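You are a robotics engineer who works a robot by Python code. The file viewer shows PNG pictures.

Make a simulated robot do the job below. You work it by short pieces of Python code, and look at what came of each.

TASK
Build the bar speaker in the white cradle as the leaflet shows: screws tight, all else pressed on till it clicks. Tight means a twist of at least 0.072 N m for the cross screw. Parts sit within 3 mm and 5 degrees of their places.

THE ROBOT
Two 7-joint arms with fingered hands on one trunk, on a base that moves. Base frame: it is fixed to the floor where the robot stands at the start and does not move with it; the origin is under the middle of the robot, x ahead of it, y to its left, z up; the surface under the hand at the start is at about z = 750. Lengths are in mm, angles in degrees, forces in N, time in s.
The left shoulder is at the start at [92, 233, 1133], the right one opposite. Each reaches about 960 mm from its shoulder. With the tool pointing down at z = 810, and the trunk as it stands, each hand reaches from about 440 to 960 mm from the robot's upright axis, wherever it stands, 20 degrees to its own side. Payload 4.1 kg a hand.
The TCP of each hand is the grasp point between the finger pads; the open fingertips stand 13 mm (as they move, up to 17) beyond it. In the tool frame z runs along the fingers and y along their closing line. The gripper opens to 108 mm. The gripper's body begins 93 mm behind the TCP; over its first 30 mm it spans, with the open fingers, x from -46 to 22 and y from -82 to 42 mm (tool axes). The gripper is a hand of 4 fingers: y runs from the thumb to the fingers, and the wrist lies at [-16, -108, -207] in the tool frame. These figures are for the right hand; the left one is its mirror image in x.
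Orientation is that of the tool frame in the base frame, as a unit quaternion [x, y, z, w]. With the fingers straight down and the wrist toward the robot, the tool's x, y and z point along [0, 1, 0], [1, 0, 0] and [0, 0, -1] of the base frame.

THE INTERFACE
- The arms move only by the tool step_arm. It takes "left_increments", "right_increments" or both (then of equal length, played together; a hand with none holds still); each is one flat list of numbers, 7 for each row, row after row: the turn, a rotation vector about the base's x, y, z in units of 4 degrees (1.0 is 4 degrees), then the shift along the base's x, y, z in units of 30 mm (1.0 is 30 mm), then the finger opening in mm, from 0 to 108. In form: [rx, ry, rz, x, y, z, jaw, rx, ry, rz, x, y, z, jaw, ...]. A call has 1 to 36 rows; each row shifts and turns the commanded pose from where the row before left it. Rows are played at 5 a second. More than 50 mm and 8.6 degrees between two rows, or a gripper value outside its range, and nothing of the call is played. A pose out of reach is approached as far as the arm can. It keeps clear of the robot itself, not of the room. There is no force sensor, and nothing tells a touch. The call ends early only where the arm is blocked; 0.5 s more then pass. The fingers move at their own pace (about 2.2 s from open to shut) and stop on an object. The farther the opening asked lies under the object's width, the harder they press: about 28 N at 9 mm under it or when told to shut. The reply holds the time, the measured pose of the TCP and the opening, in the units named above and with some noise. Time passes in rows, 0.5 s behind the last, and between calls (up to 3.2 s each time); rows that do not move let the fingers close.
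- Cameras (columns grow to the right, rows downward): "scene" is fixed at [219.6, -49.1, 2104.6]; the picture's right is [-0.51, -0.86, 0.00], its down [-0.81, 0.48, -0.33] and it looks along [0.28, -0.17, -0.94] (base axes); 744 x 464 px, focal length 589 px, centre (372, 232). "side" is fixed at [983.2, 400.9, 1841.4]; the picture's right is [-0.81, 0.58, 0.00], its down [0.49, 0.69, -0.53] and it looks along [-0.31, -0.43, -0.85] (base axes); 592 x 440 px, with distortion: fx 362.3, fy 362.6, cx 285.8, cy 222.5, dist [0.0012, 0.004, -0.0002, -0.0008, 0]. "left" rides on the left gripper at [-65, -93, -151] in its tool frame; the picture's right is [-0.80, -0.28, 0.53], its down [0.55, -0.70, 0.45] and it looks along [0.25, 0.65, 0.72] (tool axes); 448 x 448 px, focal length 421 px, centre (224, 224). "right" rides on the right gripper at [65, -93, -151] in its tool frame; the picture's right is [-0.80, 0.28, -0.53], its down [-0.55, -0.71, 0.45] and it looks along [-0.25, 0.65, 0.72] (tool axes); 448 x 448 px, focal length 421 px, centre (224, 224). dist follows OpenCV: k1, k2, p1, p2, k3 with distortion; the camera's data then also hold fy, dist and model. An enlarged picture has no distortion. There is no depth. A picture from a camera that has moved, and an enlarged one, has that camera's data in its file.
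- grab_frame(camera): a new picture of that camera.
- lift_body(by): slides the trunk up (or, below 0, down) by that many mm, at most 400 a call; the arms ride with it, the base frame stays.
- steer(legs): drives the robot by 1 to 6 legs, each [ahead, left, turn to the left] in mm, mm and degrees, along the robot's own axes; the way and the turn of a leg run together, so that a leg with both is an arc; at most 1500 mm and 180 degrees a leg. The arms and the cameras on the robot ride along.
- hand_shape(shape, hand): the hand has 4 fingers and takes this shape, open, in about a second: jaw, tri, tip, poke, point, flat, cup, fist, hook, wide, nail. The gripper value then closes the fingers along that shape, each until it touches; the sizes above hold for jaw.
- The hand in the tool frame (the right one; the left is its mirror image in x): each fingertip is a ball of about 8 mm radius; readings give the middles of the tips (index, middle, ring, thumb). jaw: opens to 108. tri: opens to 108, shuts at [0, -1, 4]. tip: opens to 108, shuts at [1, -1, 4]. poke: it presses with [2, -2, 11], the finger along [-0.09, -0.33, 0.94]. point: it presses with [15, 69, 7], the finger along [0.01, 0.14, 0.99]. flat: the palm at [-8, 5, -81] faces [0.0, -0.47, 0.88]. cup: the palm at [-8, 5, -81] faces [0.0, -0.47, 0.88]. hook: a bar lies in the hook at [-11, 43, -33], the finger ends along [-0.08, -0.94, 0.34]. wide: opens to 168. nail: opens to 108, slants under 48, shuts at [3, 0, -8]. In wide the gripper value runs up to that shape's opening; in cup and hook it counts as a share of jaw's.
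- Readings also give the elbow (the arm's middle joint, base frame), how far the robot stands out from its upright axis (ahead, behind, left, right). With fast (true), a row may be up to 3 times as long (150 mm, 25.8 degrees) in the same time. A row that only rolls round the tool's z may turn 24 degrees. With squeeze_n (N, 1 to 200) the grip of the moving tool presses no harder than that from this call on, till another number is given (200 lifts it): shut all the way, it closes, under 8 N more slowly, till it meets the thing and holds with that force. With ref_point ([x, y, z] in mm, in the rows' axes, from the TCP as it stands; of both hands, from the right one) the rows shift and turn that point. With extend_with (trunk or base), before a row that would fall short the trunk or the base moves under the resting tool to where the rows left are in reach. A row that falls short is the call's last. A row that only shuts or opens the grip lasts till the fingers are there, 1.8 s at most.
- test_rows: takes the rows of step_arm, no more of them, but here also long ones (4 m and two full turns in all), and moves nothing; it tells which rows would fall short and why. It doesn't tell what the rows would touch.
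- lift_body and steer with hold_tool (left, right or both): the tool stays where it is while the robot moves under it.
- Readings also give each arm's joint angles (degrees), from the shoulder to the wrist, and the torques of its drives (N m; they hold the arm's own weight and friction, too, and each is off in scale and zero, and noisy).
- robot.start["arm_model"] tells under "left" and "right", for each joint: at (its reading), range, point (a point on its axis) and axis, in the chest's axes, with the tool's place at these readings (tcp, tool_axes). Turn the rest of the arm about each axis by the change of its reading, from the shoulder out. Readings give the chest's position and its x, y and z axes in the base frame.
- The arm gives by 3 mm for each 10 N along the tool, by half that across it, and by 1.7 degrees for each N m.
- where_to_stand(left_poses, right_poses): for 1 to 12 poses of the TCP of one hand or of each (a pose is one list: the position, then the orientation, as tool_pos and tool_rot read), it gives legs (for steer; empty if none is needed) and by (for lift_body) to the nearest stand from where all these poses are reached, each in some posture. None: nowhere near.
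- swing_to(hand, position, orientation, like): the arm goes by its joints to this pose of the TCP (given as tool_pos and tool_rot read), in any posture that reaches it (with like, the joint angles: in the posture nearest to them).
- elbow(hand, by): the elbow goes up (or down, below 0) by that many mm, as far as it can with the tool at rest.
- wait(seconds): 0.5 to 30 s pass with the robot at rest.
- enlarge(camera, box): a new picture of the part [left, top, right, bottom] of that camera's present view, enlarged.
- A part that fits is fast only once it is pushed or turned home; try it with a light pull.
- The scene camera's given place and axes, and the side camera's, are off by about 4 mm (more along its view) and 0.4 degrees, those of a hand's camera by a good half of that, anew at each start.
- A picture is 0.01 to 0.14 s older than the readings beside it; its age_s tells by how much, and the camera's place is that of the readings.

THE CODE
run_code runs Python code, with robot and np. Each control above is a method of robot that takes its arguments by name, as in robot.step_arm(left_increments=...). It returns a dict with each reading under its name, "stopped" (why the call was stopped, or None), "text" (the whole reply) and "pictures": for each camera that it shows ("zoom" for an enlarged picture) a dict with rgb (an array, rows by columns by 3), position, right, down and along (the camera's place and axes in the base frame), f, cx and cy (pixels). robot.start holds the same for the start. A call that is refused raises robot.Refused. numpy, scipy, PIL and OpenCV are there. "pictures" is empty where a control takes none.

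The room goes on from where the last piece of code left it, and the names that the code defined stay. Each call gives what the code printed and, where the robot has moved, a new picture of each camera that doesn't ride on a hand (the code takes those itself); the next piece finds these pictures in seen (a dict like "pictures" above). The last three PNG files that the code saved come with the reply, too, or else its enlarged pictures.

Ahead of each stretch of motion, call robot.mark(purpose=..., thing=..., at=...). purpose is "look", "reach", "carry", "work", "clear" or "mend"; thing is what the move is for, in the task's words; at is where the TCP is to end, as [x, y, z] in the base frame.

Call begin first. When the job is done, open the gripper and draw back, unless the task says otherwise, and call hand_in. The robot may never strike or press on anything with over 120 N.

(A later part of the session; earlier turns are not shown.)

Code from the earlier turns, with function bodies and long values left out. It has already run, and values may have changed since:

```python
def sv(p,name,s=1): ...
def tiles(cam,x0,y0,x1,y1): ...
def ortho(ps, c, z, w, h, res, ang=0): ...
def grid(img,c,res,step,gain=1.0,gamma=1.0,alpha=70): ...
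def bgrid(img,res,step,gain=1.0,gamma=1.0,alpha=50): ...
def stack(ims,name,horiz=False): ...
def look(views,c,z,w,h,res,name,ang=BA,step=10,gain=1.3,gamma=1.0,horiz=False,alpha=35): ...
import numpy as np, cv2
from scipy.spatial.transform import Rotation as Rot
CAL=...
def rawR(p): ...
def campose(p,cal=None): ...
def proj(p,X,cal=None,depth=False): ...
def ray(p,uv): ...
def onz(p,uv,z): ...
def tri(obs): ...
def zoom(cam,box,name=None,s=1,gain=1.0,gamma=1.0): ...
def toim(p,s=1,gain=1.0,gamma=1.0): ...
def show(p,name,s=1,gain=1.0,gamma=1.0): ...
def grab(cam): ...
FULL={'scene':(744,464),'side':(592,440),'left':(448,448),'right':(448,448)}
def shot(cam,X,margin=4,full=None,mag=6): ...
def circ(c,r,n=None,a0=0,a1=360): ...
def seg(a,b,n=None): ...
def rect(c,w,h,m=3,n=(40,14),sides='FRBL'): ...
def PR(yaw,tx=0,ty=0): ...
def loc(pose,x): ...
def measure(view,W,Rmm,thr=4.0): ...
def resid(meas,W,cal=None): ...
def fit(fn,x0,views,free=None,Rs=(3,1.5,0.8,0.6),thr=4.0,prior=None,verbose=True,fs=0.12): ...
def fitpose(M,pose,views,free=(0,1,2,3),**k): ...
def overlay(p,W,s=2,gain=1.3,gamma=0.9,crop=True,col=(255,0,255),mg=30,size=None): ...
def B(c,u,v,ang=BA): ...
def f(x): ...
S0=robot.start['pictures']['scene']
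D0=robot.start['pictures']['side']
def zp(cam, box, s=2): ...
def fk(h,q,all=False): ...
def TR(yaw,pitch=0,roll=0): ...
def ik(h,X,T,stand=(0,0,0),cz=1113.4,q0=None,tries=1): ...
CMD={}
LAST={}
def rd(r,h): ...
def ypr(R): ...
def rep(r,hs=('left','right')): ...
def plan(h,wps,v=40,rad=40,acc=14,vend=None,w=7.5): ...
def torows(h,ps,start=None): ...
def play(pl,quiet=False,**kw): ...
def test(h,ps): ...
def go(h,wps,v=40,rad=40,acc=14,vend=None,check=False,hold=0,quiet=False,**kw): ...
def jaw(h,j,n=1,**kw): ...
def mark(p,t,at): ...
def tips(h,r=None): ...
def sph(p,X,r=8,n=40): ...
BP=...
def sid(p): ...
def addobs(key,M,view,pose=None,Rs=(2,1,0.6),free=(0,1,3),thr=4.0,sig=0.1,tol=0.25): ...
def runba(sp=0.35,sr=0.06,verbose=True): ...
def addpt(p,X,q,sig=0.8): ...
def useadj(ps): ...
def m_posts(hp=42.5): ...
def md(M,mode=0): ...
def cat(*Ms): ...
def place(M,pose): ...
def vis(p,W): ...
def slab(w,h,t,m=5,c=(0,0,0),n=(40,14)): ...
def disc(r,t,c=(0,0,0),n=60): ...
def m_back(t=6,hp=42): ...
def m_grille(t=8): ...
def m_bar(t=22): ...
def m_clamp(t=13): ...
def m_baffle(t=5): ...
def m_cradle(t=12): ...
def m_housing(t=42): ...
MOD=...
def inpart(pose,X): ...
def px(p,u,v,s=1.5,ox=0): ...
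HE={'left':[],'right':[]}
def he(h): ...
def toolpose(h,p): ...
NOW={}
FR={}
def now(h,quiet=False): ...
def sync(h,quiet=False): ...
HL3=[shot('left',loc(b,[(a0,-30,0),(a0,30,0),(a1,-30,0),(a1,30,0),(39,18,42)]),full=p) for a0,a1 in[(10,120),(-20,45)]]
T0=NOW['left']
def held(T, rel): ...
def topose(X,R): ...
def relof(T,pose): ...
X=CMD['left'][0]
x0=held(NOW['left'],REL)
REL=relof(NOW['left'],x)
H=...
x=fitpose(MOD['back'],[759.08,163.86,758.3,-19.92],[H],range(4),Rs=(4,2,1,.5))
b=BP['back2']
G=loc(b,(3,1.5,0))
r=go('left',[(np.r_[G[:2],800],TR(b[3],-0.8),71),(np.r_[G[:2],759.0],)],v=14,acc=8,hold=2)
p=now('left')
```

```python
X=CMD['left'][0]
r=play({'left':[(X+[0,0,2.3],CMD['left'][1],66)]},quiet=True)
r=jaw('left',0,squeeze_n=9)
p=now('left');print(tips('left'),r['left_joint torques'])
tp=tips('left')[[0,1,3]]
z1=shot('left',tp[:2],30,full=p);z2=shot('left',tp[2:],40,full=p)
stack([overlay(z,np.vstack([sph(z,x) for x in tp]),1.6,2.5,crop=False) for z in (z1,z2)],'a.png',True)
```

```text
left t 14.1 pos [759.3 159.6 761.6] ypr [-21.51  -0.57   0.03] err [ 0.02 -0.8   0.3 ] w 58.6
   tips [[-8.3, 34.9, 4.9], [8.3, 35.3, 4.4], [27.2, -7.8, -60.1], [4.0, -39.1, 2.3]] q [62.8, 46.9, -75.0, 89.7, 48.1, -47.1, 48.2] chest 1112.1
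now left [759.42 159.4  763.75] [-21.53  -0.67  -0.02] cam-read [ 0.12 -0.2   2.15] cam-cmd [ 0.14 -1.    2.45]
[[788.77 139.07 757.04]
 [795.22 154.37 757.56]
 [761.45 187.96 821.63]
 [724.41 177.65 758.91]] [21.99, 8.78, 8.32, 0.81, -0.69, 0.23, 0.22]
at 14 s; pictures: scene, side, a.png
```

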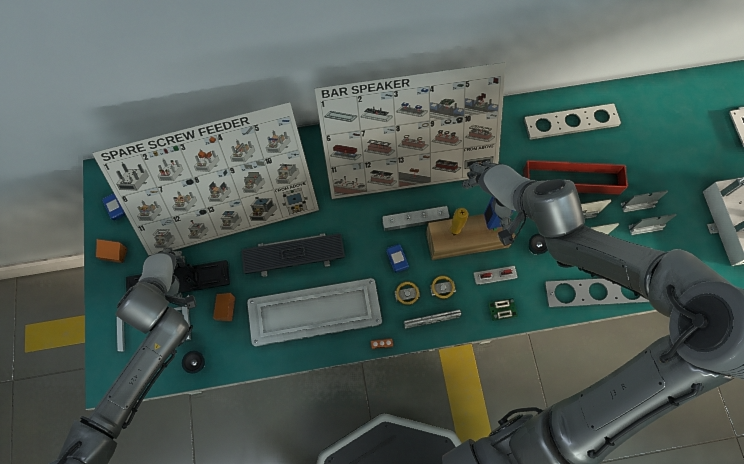

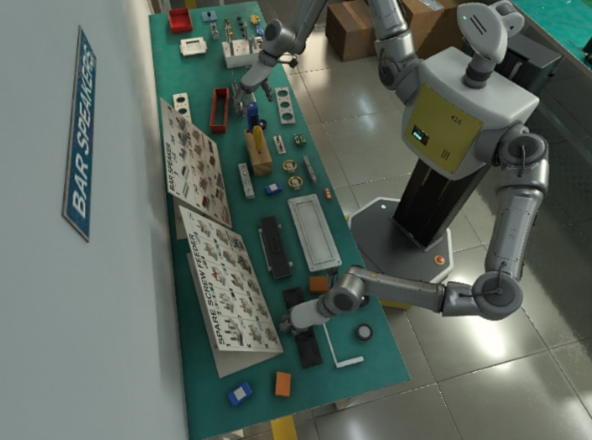

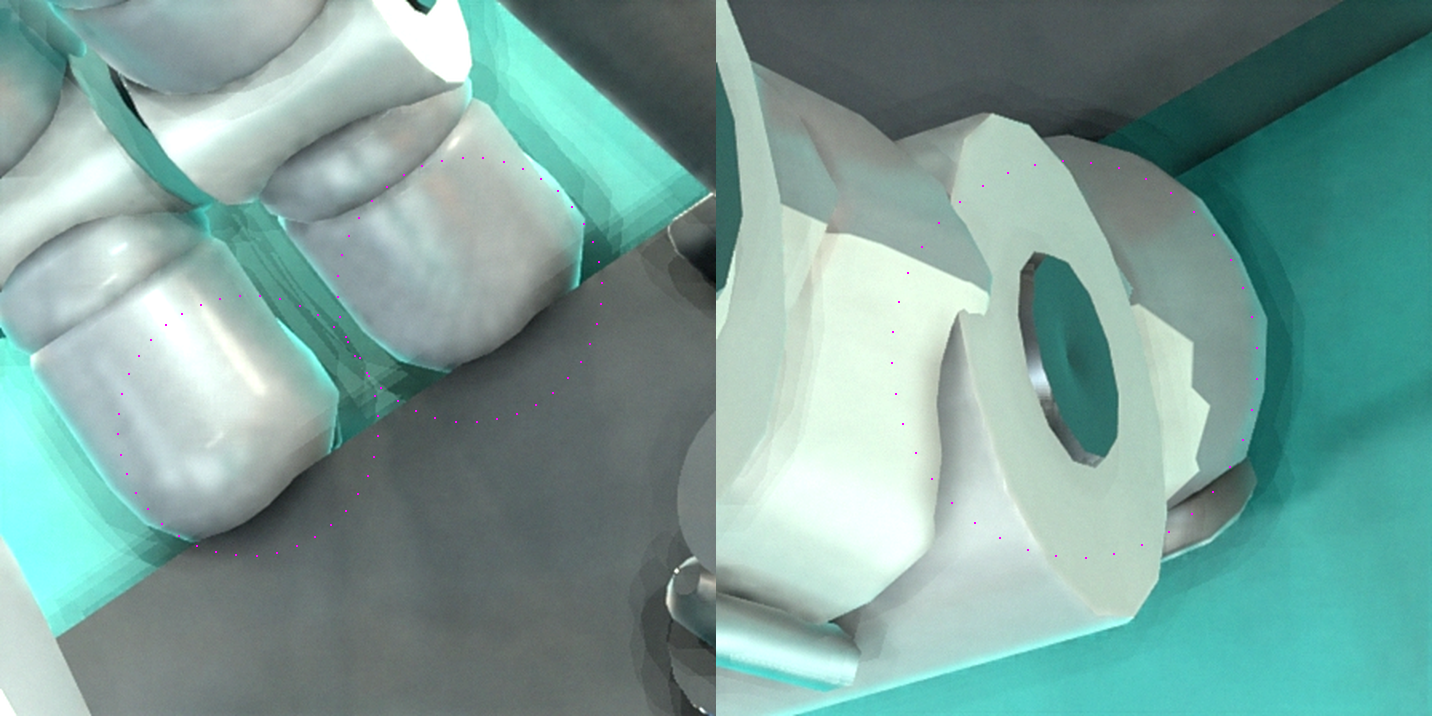

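```python
def now(h,quiet=False):
    p=grab(h);X,R=rd(LAST,h)
    if FR.get(h,(None,))[0]!=LAST['t']:HE[h].append((R.T@(p['position']-X),R.T@rawR(p)))
    FR[h]=(LAST['t'],p);CT[h]=toolpose(h,p)
    NOW[h]=((CT[h][0]+X)/2,Rot.from_matrix([CT[h][1],R]).mean([2,1]).as_matrix())
    if not quiet:print('now',h,NOW[h][0],ypr(NOW[h][1]),'cam-read',CT[h][0]-X,'now-cmd',NOW[h][0]-CMD[h][0])
    return p
CT={};p=now('left')
def backshots(x0,p): return [shot('left',loc(x0,[(a0,-30,0),(a0,30,0),(a1,-30,0),(a1,30,0),(39,18,42)]),full=p) for a0,a1 in[(10,120),(-20,45),(-120,-60)]]
H=backshots(b,p);x=fitpose(MOD['back'],b,[H],range(6),Rs=(3,2,1,.5));REL=relof(CT['left'],x);print(REL[0])
mark('carry','back plate',(528,-75,776))
X=CMD['left'][0]
r=go('left',[(X+[0,0,22],)],v=7,acc=3)
p=now('left');x0=held(CT['left'],REL)
H=backshots(x0,p)
x=fitpose(MOD['back'],x0,[H],range(6),Rs=(4,2,1,.5));print(relof(CT['left'],x)[0],x0)
overlay(p,place(MOD['back'],x),2,1.8,crop=False).save('a.png')
```

```text
now left [759.36 159.5  762.67] [-21.52  -0.63  -0.  ] cam-read [ 0.12 -0.2   2.15] now-cmd [ 0.08 -0.9   1.37]
[759.93 164.02 758.52 -21.18  -0.23  -0.58] inliers [(76, 288, 0.06)]
[ 4.49 -1.29  5.21]
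left t 15.6 pos [757.8 159.3 782.5] ypr [-21.44  -0.86  -0.17] err [-1.48 -1.1  -0.8 ] w 30.9
   tips [[-10.5, 22.1, 4.0], [8.9, 22.9, 3.7], [26.6, -9.1, -60.9], [1.8, -25.0, 3.5]] q [63.9, 48.0, -74.2, 91.7, 49.2, -48.7, 48.3] chest 1111.8
now left [757.39 159.27 783.06] [-21.41  -0.88  -0.08] cam-read [-0.81 -0.07  1.13] now-cmd [-1.89 -1.14 -0.24]
[755.06 162.87 780.07 -18.31  -2.12   0.39] inliers [(30, 288, 0.12)]
[ 2.68 -3.17  3.51] [757.5  163.85 778.4  -21.06   0.    -0.6 ]
at 16 s; pictures: scene, side, a.png
```

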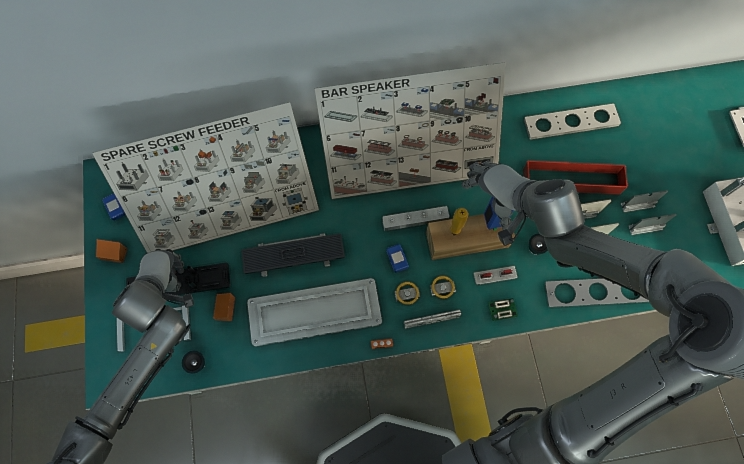

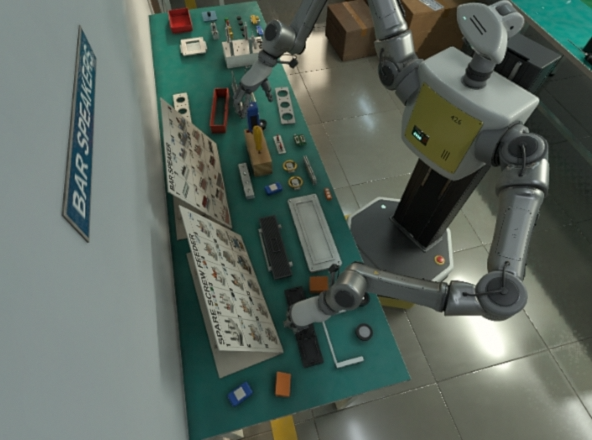

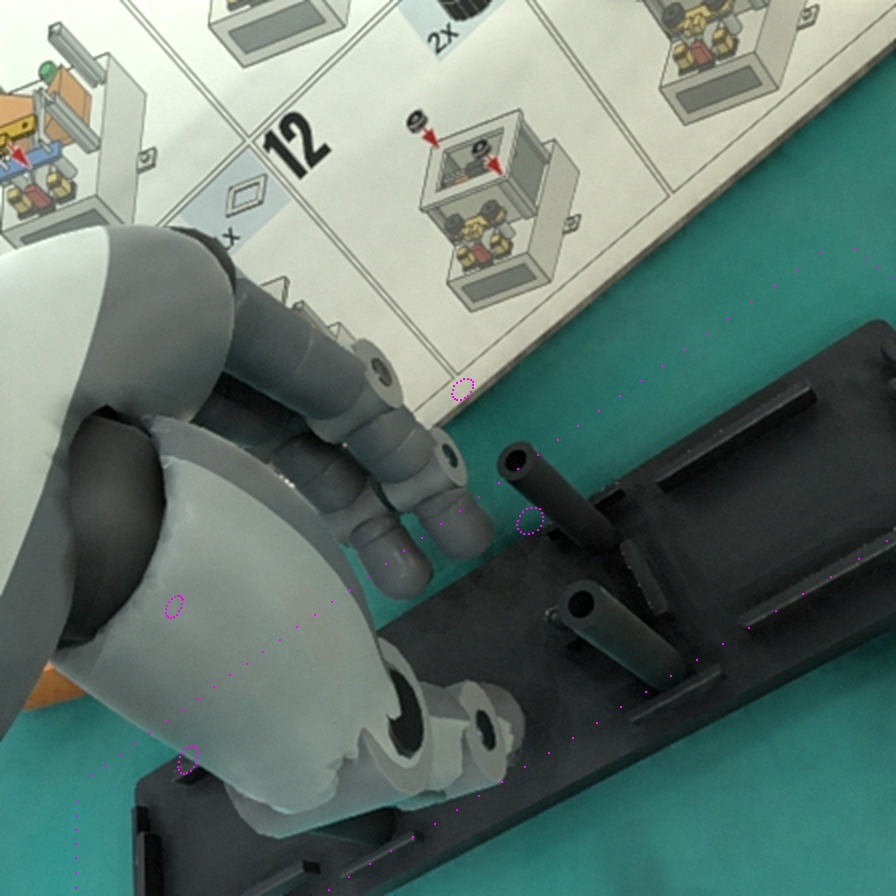

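```python
H=[shot('left',loc(b,[(a0,-30,0),(a0,30,0),(a1,-30,0),(a1,30,0),(39,18,42)]),full=p) for a0,a1 in[(10,120),(-45,45),(-120,-60)]]
x=fitpose(MOD['back'],b,[H],range(4),Rs=(4,2,1,.5))
def intool(h,p,uv,axis,val,T=None):
    T=T or toolpose(h,p);C=T[1].T@(campose(p)[0]-T[0]);d=T[1].T@ray(p,uv);return C+(val-C[axis])/d[axis]*d
print('w71 index DIP',intool('left',HL3[0],proj(HL3[0],onz(p,[0,0],0)) ,0,-17) if 0 else '')
for nm,uv,xx in[('PIP',(379,372),-19),('DIP',(449,454),-18.5),('tip',(461,527),-10.5),('thumb IP',(486,729),-8),('thumb MP',(405,700),-10)]:
    print(nm,intool('left',p,np.array(uv)/2,0,xx))
for yaw in(-86.5,43.9):
  for X in[(759,164,790),(640,50,880),(528,-75,800)]:
    print(yaw,X,*ik('left',X,TR(yaw),q0=LAST['left_joint angles']))
z=zoom('side',[225,70,285,115]);z2=shot('side',tips('left'),25)
stack([toim(z,1.3,1.6),toim(z2,1.3,1.6)],'a.png',True)
```

```text
[759.85 165.7  751.26 -21.73   0.     0.  ] inliers [(43, 288, 0.04)]
w71 index DIP 
PIP [-19.    41.01 -34.62]
DIP [-18.5   31.44 -10.16]
tip [-10.5   20.58   1.42]
thumb IP [ -8.   -33.94 -16.7 ]
thumb MP [-10.  -36.9 -46.3]
-86.5 (759, 164, 790) [ 74.14  38.17 -71.44  55.63 118.7  -64.06 -65.12] 0.005782072061712462 45.299096489851806
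-86.5 (640, 50, 880) [ 74.87  47.64 -68.09  99.01 101.42 -56.01 -25.57] 0.0037594479567166 44.99183178181603
-86.5 (528, -75, 800) [ 68.8   35.71 -76.21 112.66  71.35 -49.52   4.25] 0.00035921944007685194 31.340643927669277
43.9 (759, 164, 790) [ 71.62  35.33 -81.11  83.83  45.01 -88.54 112.13] 0.0012022220738888395 26.459402094920947
43.9 (640, 50, 880) [  83.28   33.    -82.48  107.47   58.99 -106.4   133.22] 0.014693386799980095 8.602455109508242
43.9 (528, -75, 800) [  95.91   13.52 -100.94  108.3    71.96  -96.17  160.16] 0.006391397741325724 11.838051664292067
at 16 s; pictures: a.png
```

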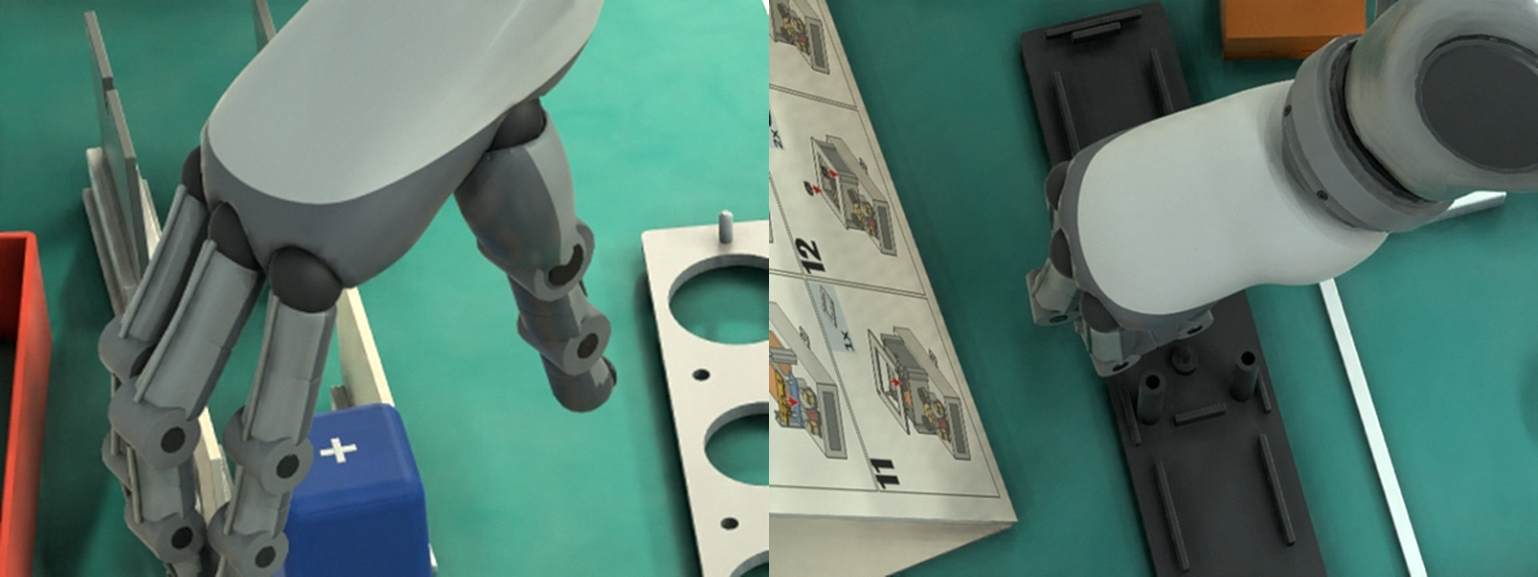

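```python
VS=[shot('scene',loc(b,[(a-60,-30,0),(a+60,30,0),(a-60,30,42),(a+60,-30,0)])) for a in(-60,60)]
VD=[shot('side',loc(b,[(a-60,-30,0),(a+60,30,0),(a-60,30,42),(a+60,-30,0)])) for a in(-60,60)]
x=fitpose(MOD['back'],b,[VS,VD],(0,1,3),Rs=(5,3,2,1,.5))
x=fitpose(MOD['back'],x,[VS,VD],range(6),Rs=(1,.5))
x1=fitpose(MOD['back'],x,[H],range(4),Rs=(1.5,1,.5))
W=place(MOD['back'],x)
stack([overlay(VS[1],W,1,2.5,crop=False),overlay(VD[0],W,1,2.5,crop=False)],'a.png',True)
stack([overlay(h,W,1.2,2.5,crop=False) for h in H],'b.png',True)
```

```text
[755.47 166.59 758.28 -21.84   0.     0.  ] inliers [(93, 288, 0.06), (102, 288, 0.12)]
[755.46 166.6  758.15 -21.81  -0.09   0.  ] inliers [(93, 288, 0.05), (101, 288, 0.12)]
[753.86 165.82 759.42 -21.71  -0.09   0.  ] inliers [(98, 288, 0.05)]
at 16 s; pictures: a.png, b.png
```

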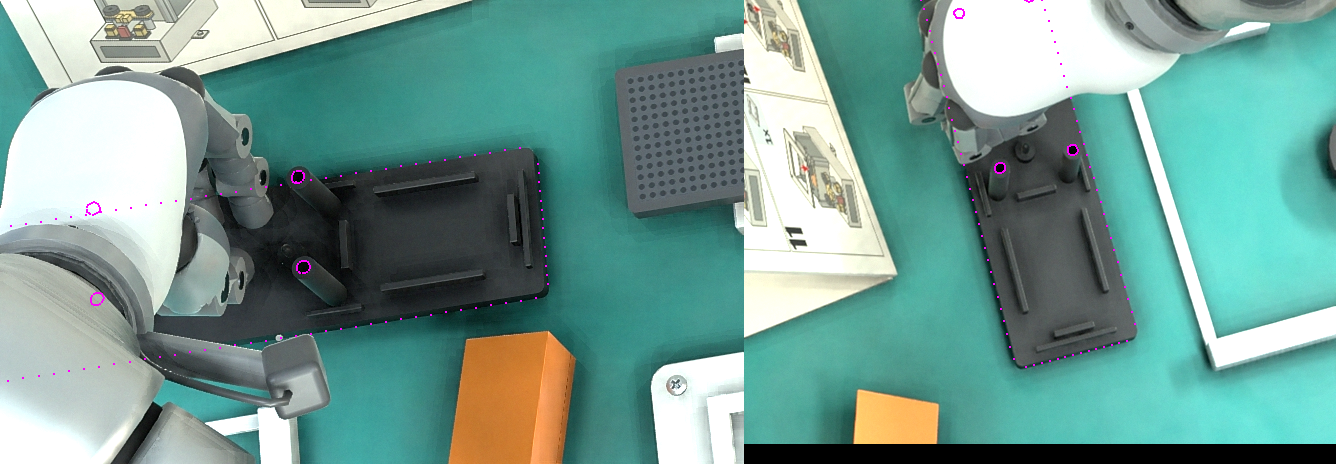

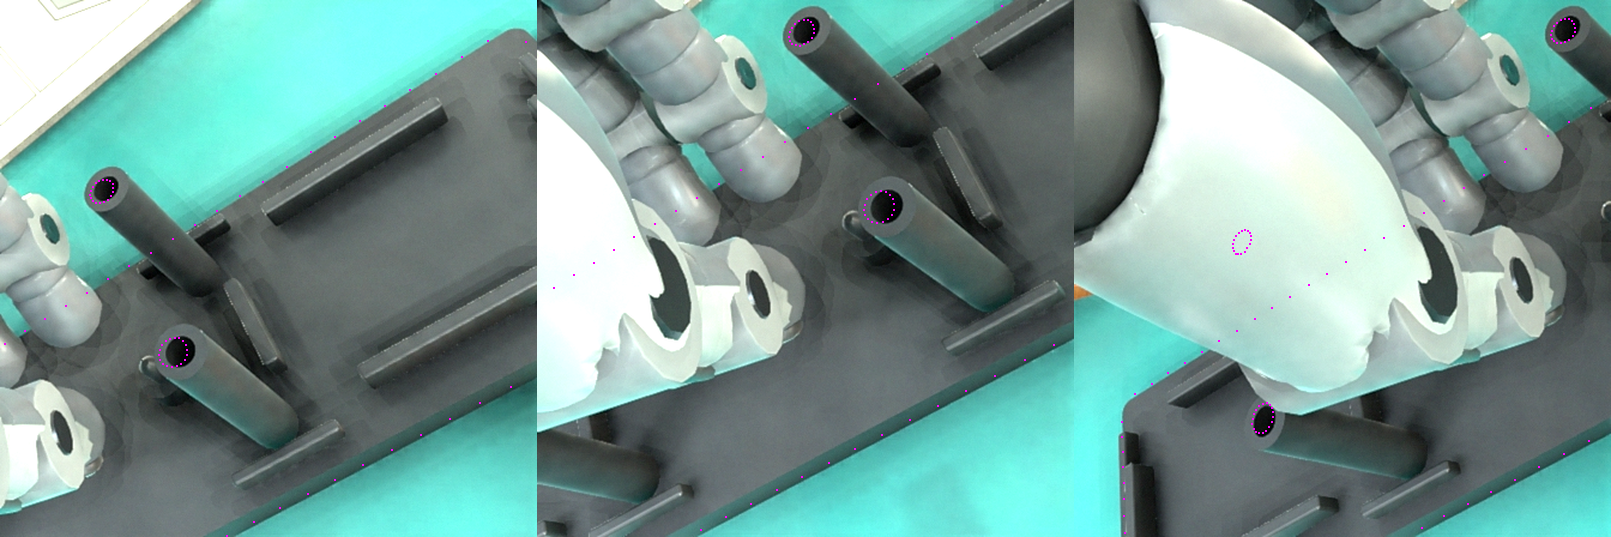

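```python
b=np.r_[x[:2],758.25,x[3],0,0];BP['back3']=b.copy()
psi=b[3]-65.22+3.1;Rg=TR(psi);G=b[:3]-Rg@np.array([3.3,0,0]);
mark('mend','back plate',(G[0],G[1],789))
sync('left');X=CMD['left'][0]
r=go('left',[(np.r_[X[:2],824],TR(-24),55),(np.r_[G[:2],828],TR(psi+3),103),(np.r_[G[:2],818],Rg,103)],rad=12,v=25,check=True)
p=now('left')
H=[shot('left',loc(b,[(a0,-30,0),(a0,30,0),(a1,-30,0),(a1,30,0),(39,18,42),(39,-18,42)]),full=p) for a0,a1 in[(10,120),(-45,45)]]
x=addobs('back3',MOD['back'],H,Rs=(4,2,1,.5),free=(0,1,2,3))
overlay(p,place(MOD['back'],x),2,1.8,crop=False).save('a.png')
```

```text
now left [757.4  159.27 783.07] [-21.42  -0.88  -0.07] cam-read [-0.8  -0.06  1.14] now-cmd [-1.88 -1.14 -0.23]
left t 20.0 pos [752.  166.4 818. ] ypr [-84.16  -0.12   0.11] err [-0.18  0.15  0.  ] w 87.6
   tips [[-10.4, 51.0, 3.8], [9.2, 49.4, 4.4], [27.0, -7.8, -60.4], [5.5, -51.0, 3.4]] q [70.4, 41.9, -61.6, 65.2, 109.1, -66.4, -55.6] chest 1114.2
now left [753.1  166.9  817.55] [-84.23   0.04   0.12] cam-read [ 2.21  1.01 -0.89] now-cmd [ 0.93  0.65 -0.45]
back3 left 119 / 288 [ 0.32 -0.31 -0.77  0.04]
at 20 s; pictures: scene, side, a.png
```

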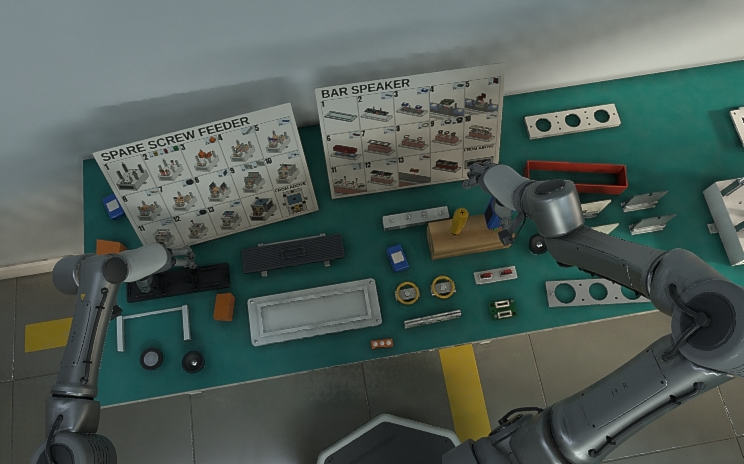

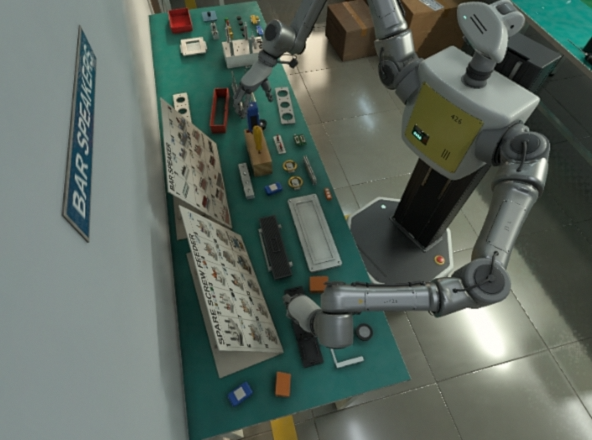

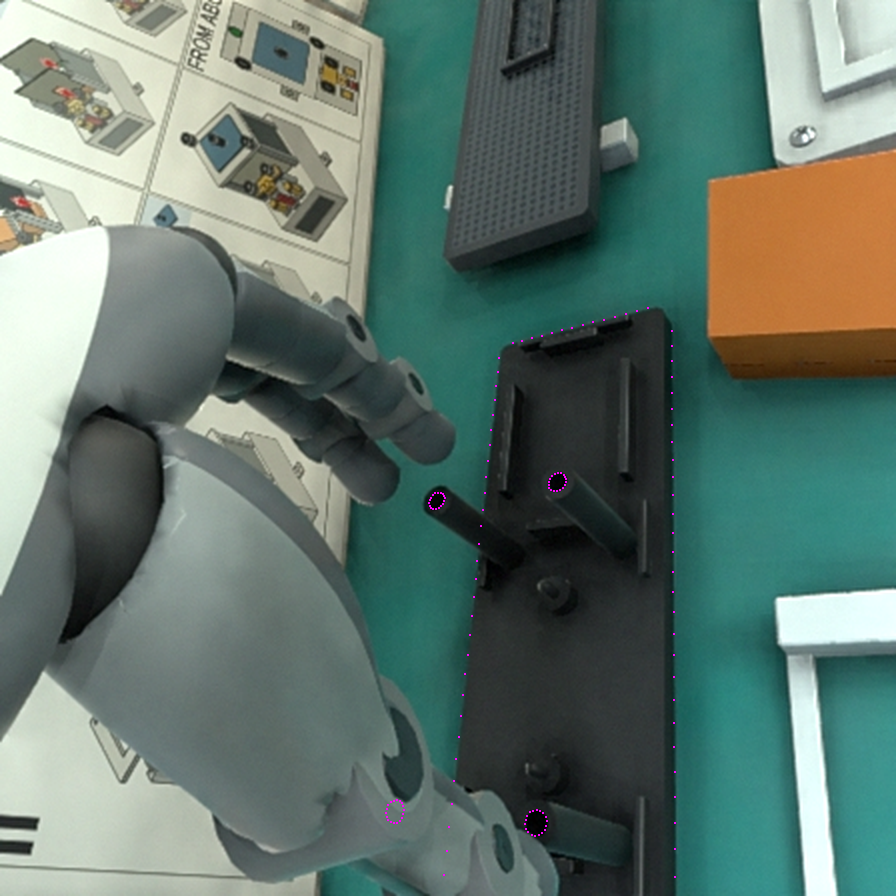

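```python
for cam in('scene','side'):
    v=[shot(cam,loc(b,[(a-60,-30,0),(a+60,30,0),(a-60,30,42),(a+60,-30,0)])) for a in(-60,60)];addobs('back3',MOD['back'],v,Rs=(1.5,1,.5),free=(0,1,3))
hg=shot('left',loc(BP['grille'],[(-120,-30,0),(-120,30,0),(30,30,0),(30,-30,-9)]),full=p);addobs('grille',MOD['grille'],hg,Rs=(3,1.5,1,.5),free=(0,1,3))
hc=shot('left',loc(BP['cradle'],[(-150,55,0),(-150,0,0),(-20,55,0)]),full=p);addobs('cradle',MOD['cradle'],hc,Rs=(3,1.5,1,.5),free=(0,1,3))
runba(sp=0.6,sr=0.08)
b=BP['back3'];psi=b[3]-65.22+3.1;Rg=TR(psi);G=b[:3]-Rg@np.array([3.3,0,0])
sync('left')
r=go('left',[(np.r_[G[:2],812],Rg),(np.r_[G[:2],787],Rg)],v=12,acc=6,rad=3)
p=now('left');print(inpart(b,tips('left')))
stack([toim(p,1.6,1.8),toim(hg,1.6,1.8)],'a.png',True)
```

```text
back3 scene 137 / 288 [-0.04 -0.03  0.    0.04]
back3 side 79 / 288 [-0.08  0.1   0.   -0.1 ]
grille left 57 / 216 [ 0.23 -0.09  0.    0.05]
cradle left 21 / 432 [ 0.54  0.43  0.   -0.03]
scene [ 0.17 -0.03  0.44  0.82 -0.25  0.73] sd [0.04 0.03 0.07 0.9  1.12 1.3 ]
side [ 0.14 -0.17 -0.14 -1.32  1.73 -2.44] sd [0.02 0.05 0.07 0.96 0.94 1.14]
left [ 0.05 -0.01 -0.03  2.81 -0.4  -1.95] sd [0.06 0.06 0.07 0.83 0.74 1.05]
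right [ 0.19 -0.03  0.11 -0.65 -3.85  1.33] sd [0.1  0.09 0.09 1.06 1.01 1.34]
back [759.26 161.8  758.29 -21.23] sd [0.54 0.52 1.3  0.08]
back2 [758.87 163.34 758.33 -21.45] sd [0.54 0.52 1.3  0.08]
back3 [755.35 166.22 758.11 -21.83] sd [0.54 0.52 1.3  0.08]
baffle [ 227.97 -667.2   758.98  -27.89] sd [1.17 0.89 1.36 0.08]
bar [ 600.78 -398.43  772.26  -21.28] sd [0.86 0.56 1.31 0.08]
clamp [ 620.67 -892.32  761.38  -21.37] sd [1.44 0.58 1.36 0.08]
cradle [528.07 -75.52 766.13 -21.25] sd [0.58 0.6  1.3  0.08]
grille [ 674.22 -100.02  770.88  -21.25] sd [0.59 0.53 1.3  0.08]
left [ 582.   -60.5 1186.5] [ 0.04  0.04  0.02 -0.19  0.4  -0.57]
left [ 615.5   72.1 1096.5] [ 0.02  0.04 -0.   -0.21  0.19 -0.  ]
left [634.7 125.  984.4] [-0.02 -0.02  0.02 -0.57  0.18  0.33]
left [646.1 132.9 914.1] [-0.04 -0.04  0.01 -0.08 -0.91  0.03]
left [646.2 136.5 952.8] [-0.   -0.04 -0.03  0.58 -0.17 -0.27]
left [680.2 252.9 968.6] [ 0.01  0.01 -0.01 -0.05 -0.04  0.38]
right [ 386.9 -409.5 1151.7] [ 0.03 -0.03 -0.01  0.41  0.35  0.14]
worst [(0.18, 'grille', 'side'), (0.18, 'back', 'side'), (0.16, 'bar', 'side'), (0.16, 'back3', 'side'), (0.16, 'back', 'side'), (0.15, 'back2', 'side'), (0.14, 'cradle', 'side'), (0.14, 'clamp', 'side')]
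now left [753.12 166.89 817.59] [-84.22   0.05   0.13] cam-read [ 2.24  0.98 -0.82] now-cmd [ 0.94  0.64 -0.41]
left t 21.5 pos [752.7 167.2 787.8] ypr [-83.7    0.23   0.01] err [0.63 1.33 0.8 ] w 101.5
   tips [[-10.2, 59.8, 3.8], [8.7, 58.9, 4.8], [27.0, -7.8, -60.4], [7.4, -58.4, 2.0]] q [69.3, 40.7, -63.6, 63.7, 109.3, -64.0, -56.9] chest 1113.2
now left [752.53 166.94 788.03] [-83.69   0.14   0.  ] cam-read [-0.35 -0.51  0.46] now-cmd [0.45 1.07 1.03]
[[ 57.61  16.37  25.65]
 [ 47.9   32.61  24.66]
 [-19.31  17.41  90.13]
 [-54.92 -23.84  27.93]]
at 21 s; pictures: scene, side, a.png
```

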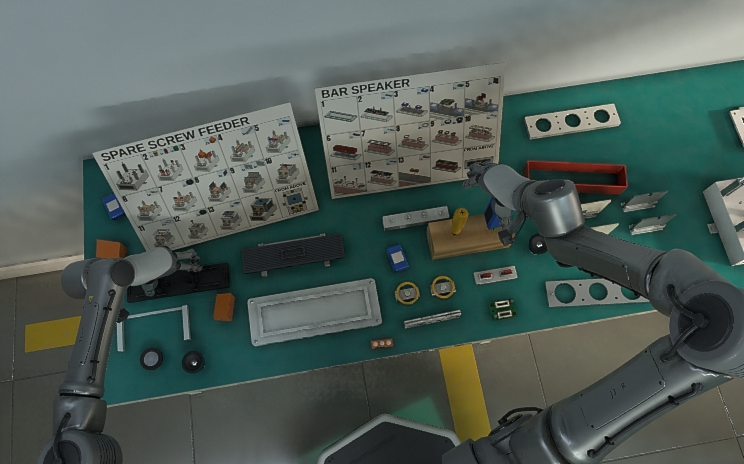

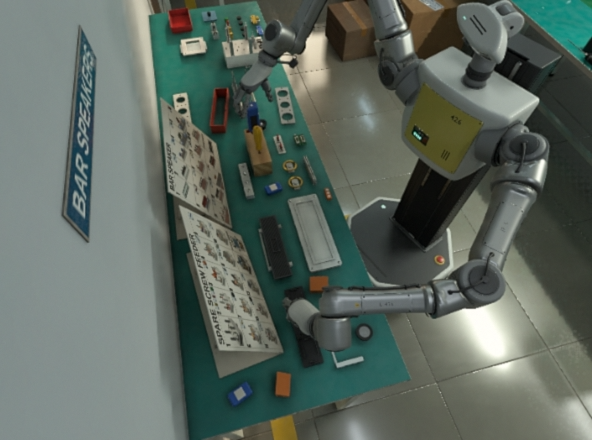

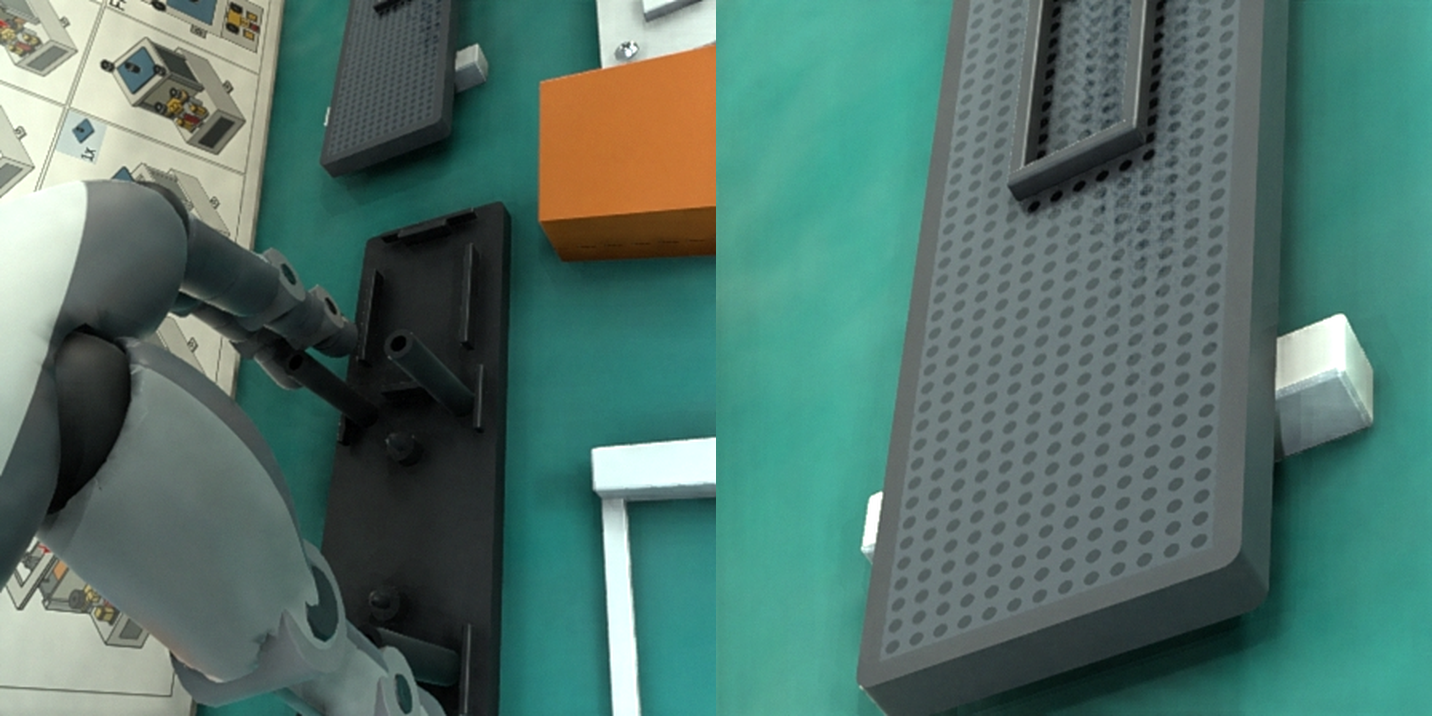

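```python
r=jaw('left',0,squeeze_n=12)
p=now('left')
def backshots(x0,p): return [shot('left',loc(x0,[(a0,-30,0),(a0,30,0),(a1,-30,0),(a1,30,0),(39,18,42),(39,-18,42)]),full=p) for a0,a1 in[(10,120),(-45,45)]]
H=backshots(b,p);x=fitpose(MOD['back'],b,[H],range(4),Rs=(4,2,1,.5));x=fitpose(MOD['back'],x,[H],range(6),Rs=(1,.5));REL=relof(CT['left'],x);print(REL[0],inpart(x,tips('left')))
overlay(p,place(MOD['back'],x),2,1.8,crop=False).save('a.png')
```

```text
left t 22.6 pos [752.9 167.3 787.8] ypr [-83.7    0.23   0.01] err [0.83 1.43 0.8 ] w 88.0
   tips [[-10.0, 51.4, 4.2], [9.3, 47.4, 4.1], [27.0, -7.8, -60.4], [6.5, -54.2, 2.4]] q [69.3, 40.8, -63.5, 63.7, 109.3, -64.0, -56.9] chest 1113.2
now left [752.68 167.06 788.01] [-83.68   0.16   0.01] cam-read [-0.45 -0.49  0.42] now-cmd [0.6  1.18 1.01]
[753.16 166.03 759.24 -21.67   0.     0.  ] inliers [(94, 288, 0.05)]
[753.17 165.65 758.82 -21.8   -0.18  -0.31] inliers [(99, 288, 0.04)]
[ 0.58  1.3  29.4 ] [[ 48.74  14.44  24.36]
 [ 36.12  29.58  24.59]
 [-20.33  19.1   89.59]
 [-52.16 -20.75  27.02]]
at 23 s; pictures: scene, side, a.png
```

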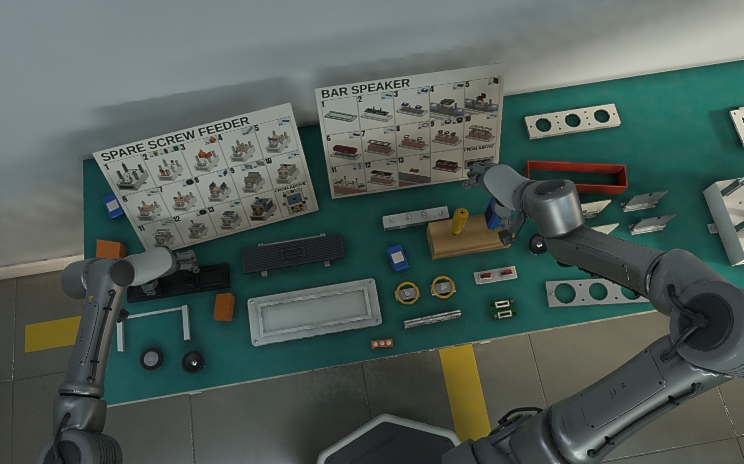

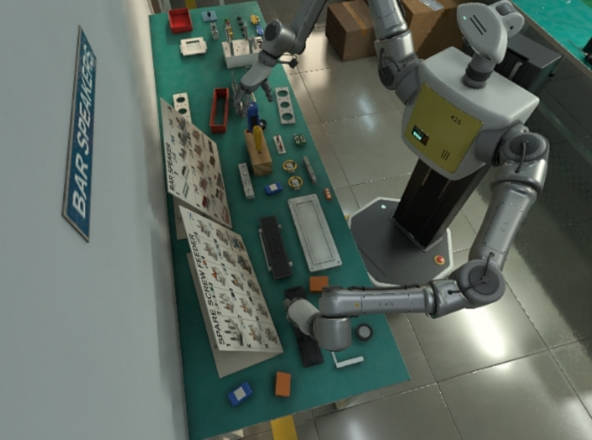

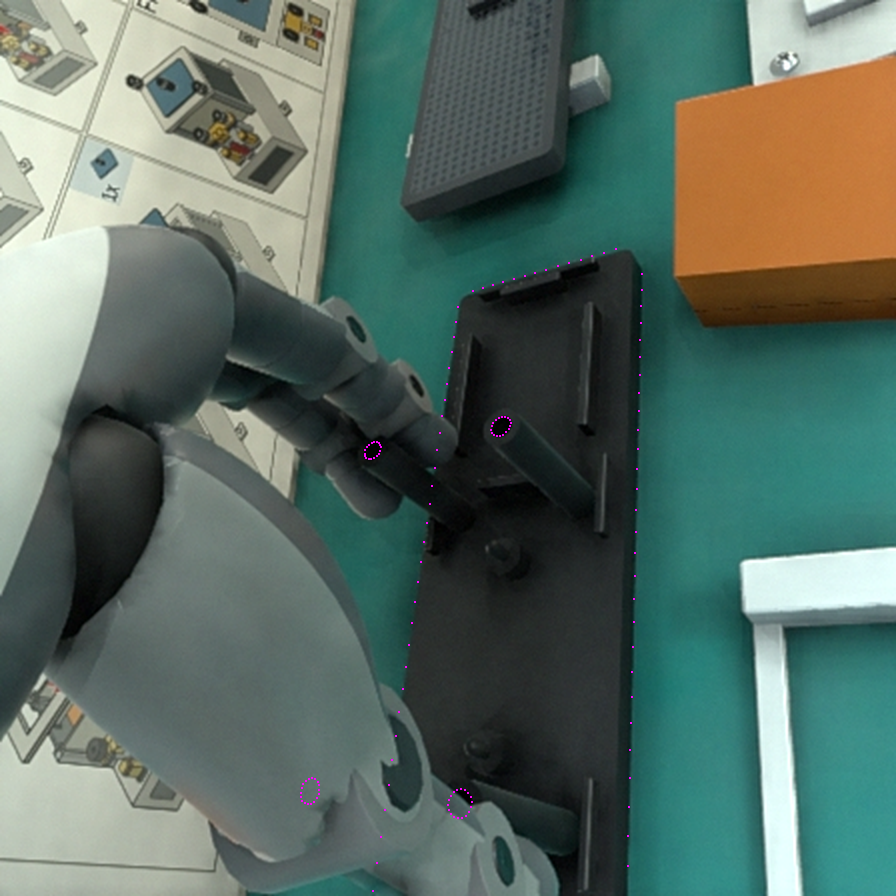

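```python
mark('carry','back plate',(525,-75,800))
X=CMD['left'][0]
r=go('left',[(X+[0,0,25],)],v=8,acc=3)
p=now('left');x0=held(CT['left'],REL)
H=backshots(x0,p)
x=fitpose(MOD['back'],x0,[H],range(6),Rs=(4,2,1,.5));print(relof(CT['left'],x)[0],x0)
overlay(p,place(MOD['back'],x),2,1.8,crop=False).save('a.png')
```

```text
left t 24.1 pos [752.1 167.  813.7] ypr [-83.7    0.22   0.13] err [0.03 1.13 1.7 ] w 27.8
   tips [[-8.4, 19.0, 3.5], [10.1, 19.0, 2.7], [27.4, -7.7, -65.0], [-0.5, -17.3, 2.0]] q [70.6, 42.1, -62.8, 65.5, 109.4, -65.4, -55.0] chest 1113.2
now left [751.85 166.65 813.3 ] [-83.72   0.21   0.14] cam-read [-0.49 -0.71 -0.79] now-cmd [-0.22  0.77  1.3 ]
[749.95 167.42 786.39 -20.7   -4.94  -0.62] inliers [(52, 288, 0.03)]
[-1.59 -1.22 26.52] [752.39 165.17 783.5  -21.86  -0.1   -0.19]
at 24 s; pictures: scene, side, a.png
```

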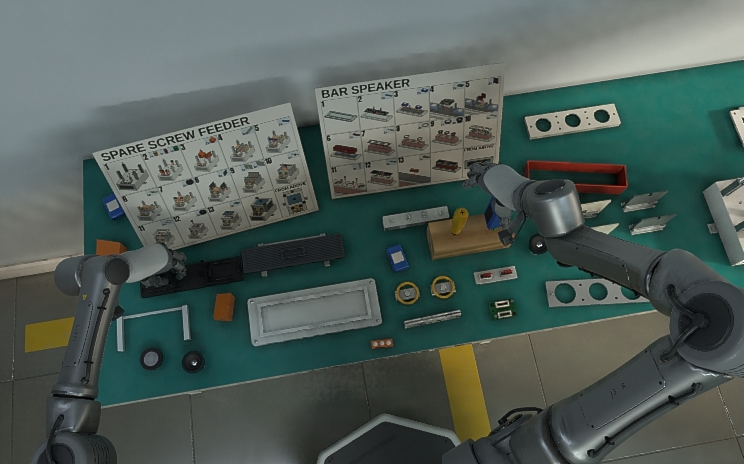

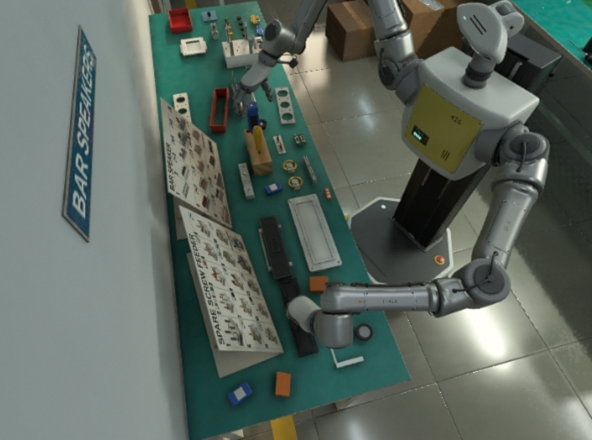

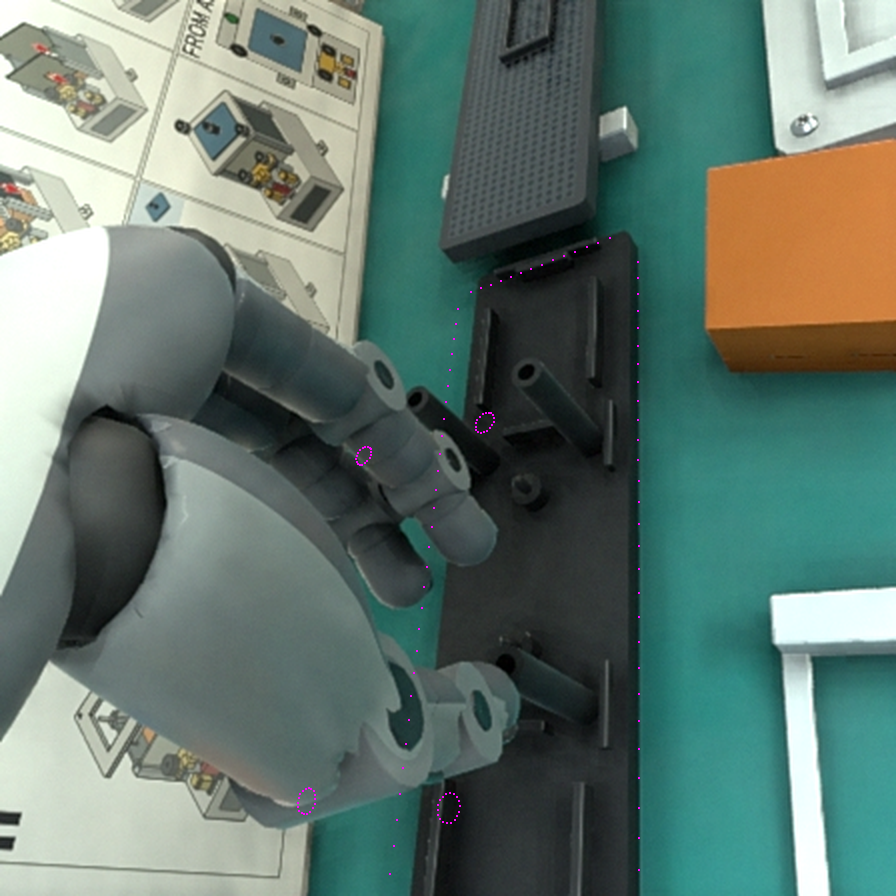

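```python
def fixed(X,cams=('scene','side'),margin=4):
    out=[]
    for cam in cams:
        f=F0[cam];uv=proj(f,np.atleast_2d(X));FW,FH=FULL[cam];lo=uv.min(0)-margin;hi=uv.max(0)+margin;w=np.array([FW,FH])/6
        n=np.maximum(1,np.ceil((hi-lo-6)/(w-6))).astype(int);v=[]
        for j in range(n[1]):
            for i in range(n[0]):
                c=lo+(np.array([i,j])+0.5)*(hi-lo)/n;c=np.clip(c,w/2,np.array([FW,FH])-w/2);v.append(zoom(cam,[*(c-w/2),*(c+w/2)]))
        out.append(v)
    return out
F0={'scene':S0,'side':D0}
def box(pose,w,h,z0=0,z1=0): return loc(pose,[(a*w/2,c*h/2,z) for a in(-1,1) for c in(-1,1) for z in(z0,z1)])
V=fixed(box(b,330,90,0,42))
look(V,b[:2],b[2],340,110,0.25,'a.png',ang=b[3],gain=2.5)
Vg=fixed(box(BP['grille'],240,60));fitpose(MOD['grille'],BP['grille'],Vg,(0,1,3),Rs=(2,1,.5));print(BP['grille'])
```

```text
[674.22 -99.99 770.88 -21.27   0.     0.  ] inliers [(88, 216, 0.05), (87, 216, 0.08)]
[ 674.22 -100.02  770.88  -21.25    0.      0.  ]
at 25 s; pictures: a.png
```

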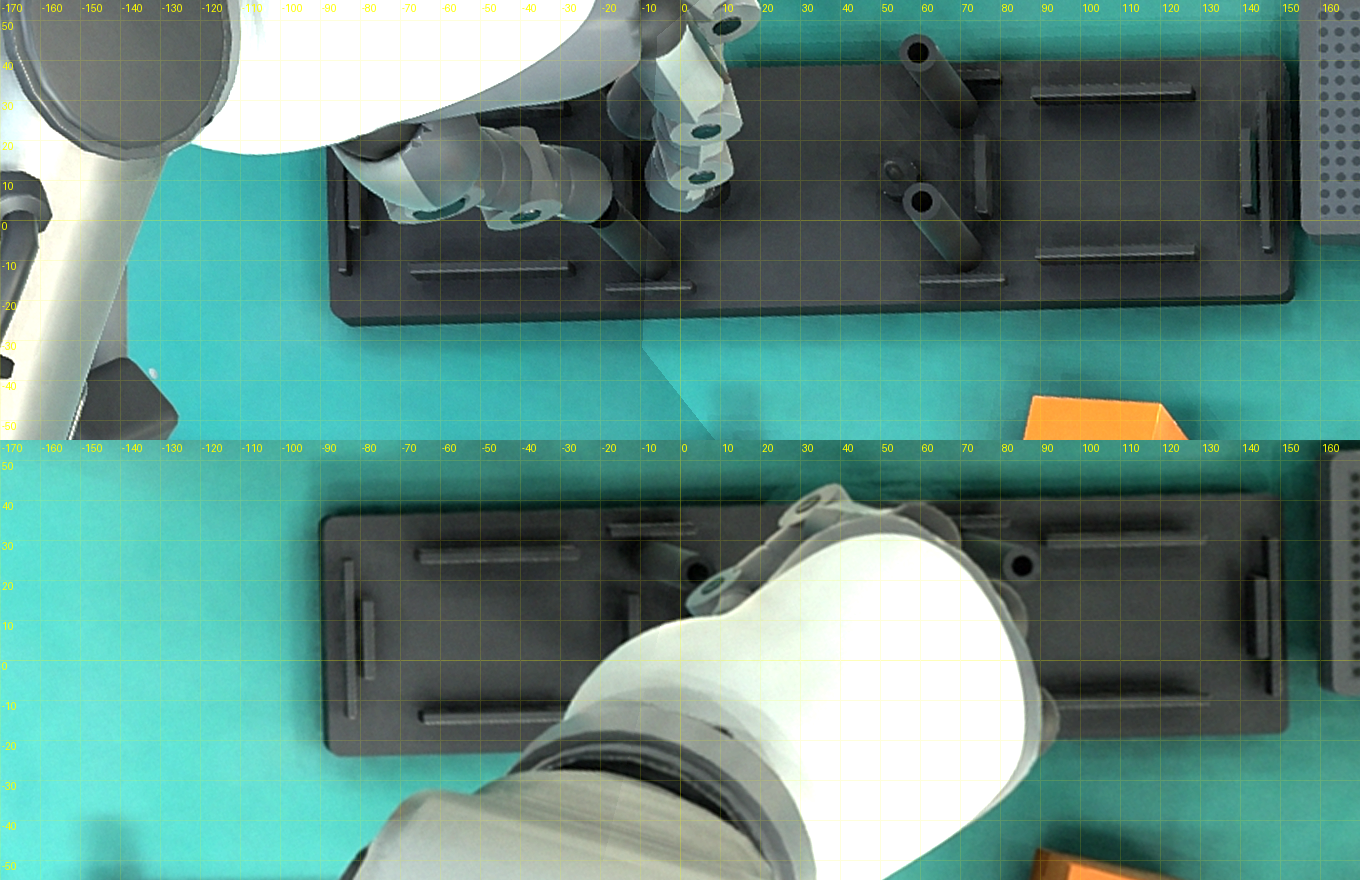

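```python
x=fitpose(MOD['back'],np.r_[loc(b,(30.5,9,0)),b[3]+1.2],V,(0,1,3),Rs=(3,2,1,.5))
b=x.copy();BP['back4']=b.copy()
for v in V:addobs('back4',MOD['back'],v,Rs=(1,.5),free=(0,1,3))
psi=b[3]-65.22+2;Rg=TR(psi);G=b[:3]-Rg@np.array([3.3,0,0])
mark('mend','back plate',(G[0],G[1],787))
sync('left');X=CMD['left'][0]
r=go('left',[(np.r_[X[:2],826],None,50),(np.r_[G[:2],826],Rg,90)],rad=10,v=25,quiet=True)
r=rep(robot.hand_shape(shape='tip',hand='left'),('left',));CMD['left']=(*CMD['left'][:2],108)
p=now('left');show(p,'a.png',2,1.8)
```

```text
[751.45 133.62 758.11 -20.44   0.     0.  ] inliers [(123, 288, 0.04), (112, 288, 0.1)]
back4 scene 122 / 288 [0.01 0.03 0.   0.  ]
back4 side 103 / 288 [ 0.01 -0.03  0.   -0.01]
now left [751.84 166.65 813.19] [-83.72   0.21   0.13] cam-read [-0.53 -0.7  -1.02] now-cmd [-0.24  0.78  1.19]
left t 27.2 pos [748.2 132.7 825.8] ypr [-83.69  -0.21  -0.36] err [ 0.03 -0.56 -0.2 ] w 104.0
   tips [[-0.2, 61.5, 3.8], [9.6, -4.1, -45.8], [26.5, -7.4, -58.7], [6.7, -60.7, 2.5]] q [71.7, 40.8, -62.8, 68.2, 108.0, -64.5, -50.4] chest 1113.2
now left [748.46 132.78 825.12] [-83.68  -0.19  -0.24] cam-read [ 0.53  0.16 -1.36] now-cmd [ 0.3  -0.48 -0.88]
at 27 s; pictures: scene, side, a.png
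```

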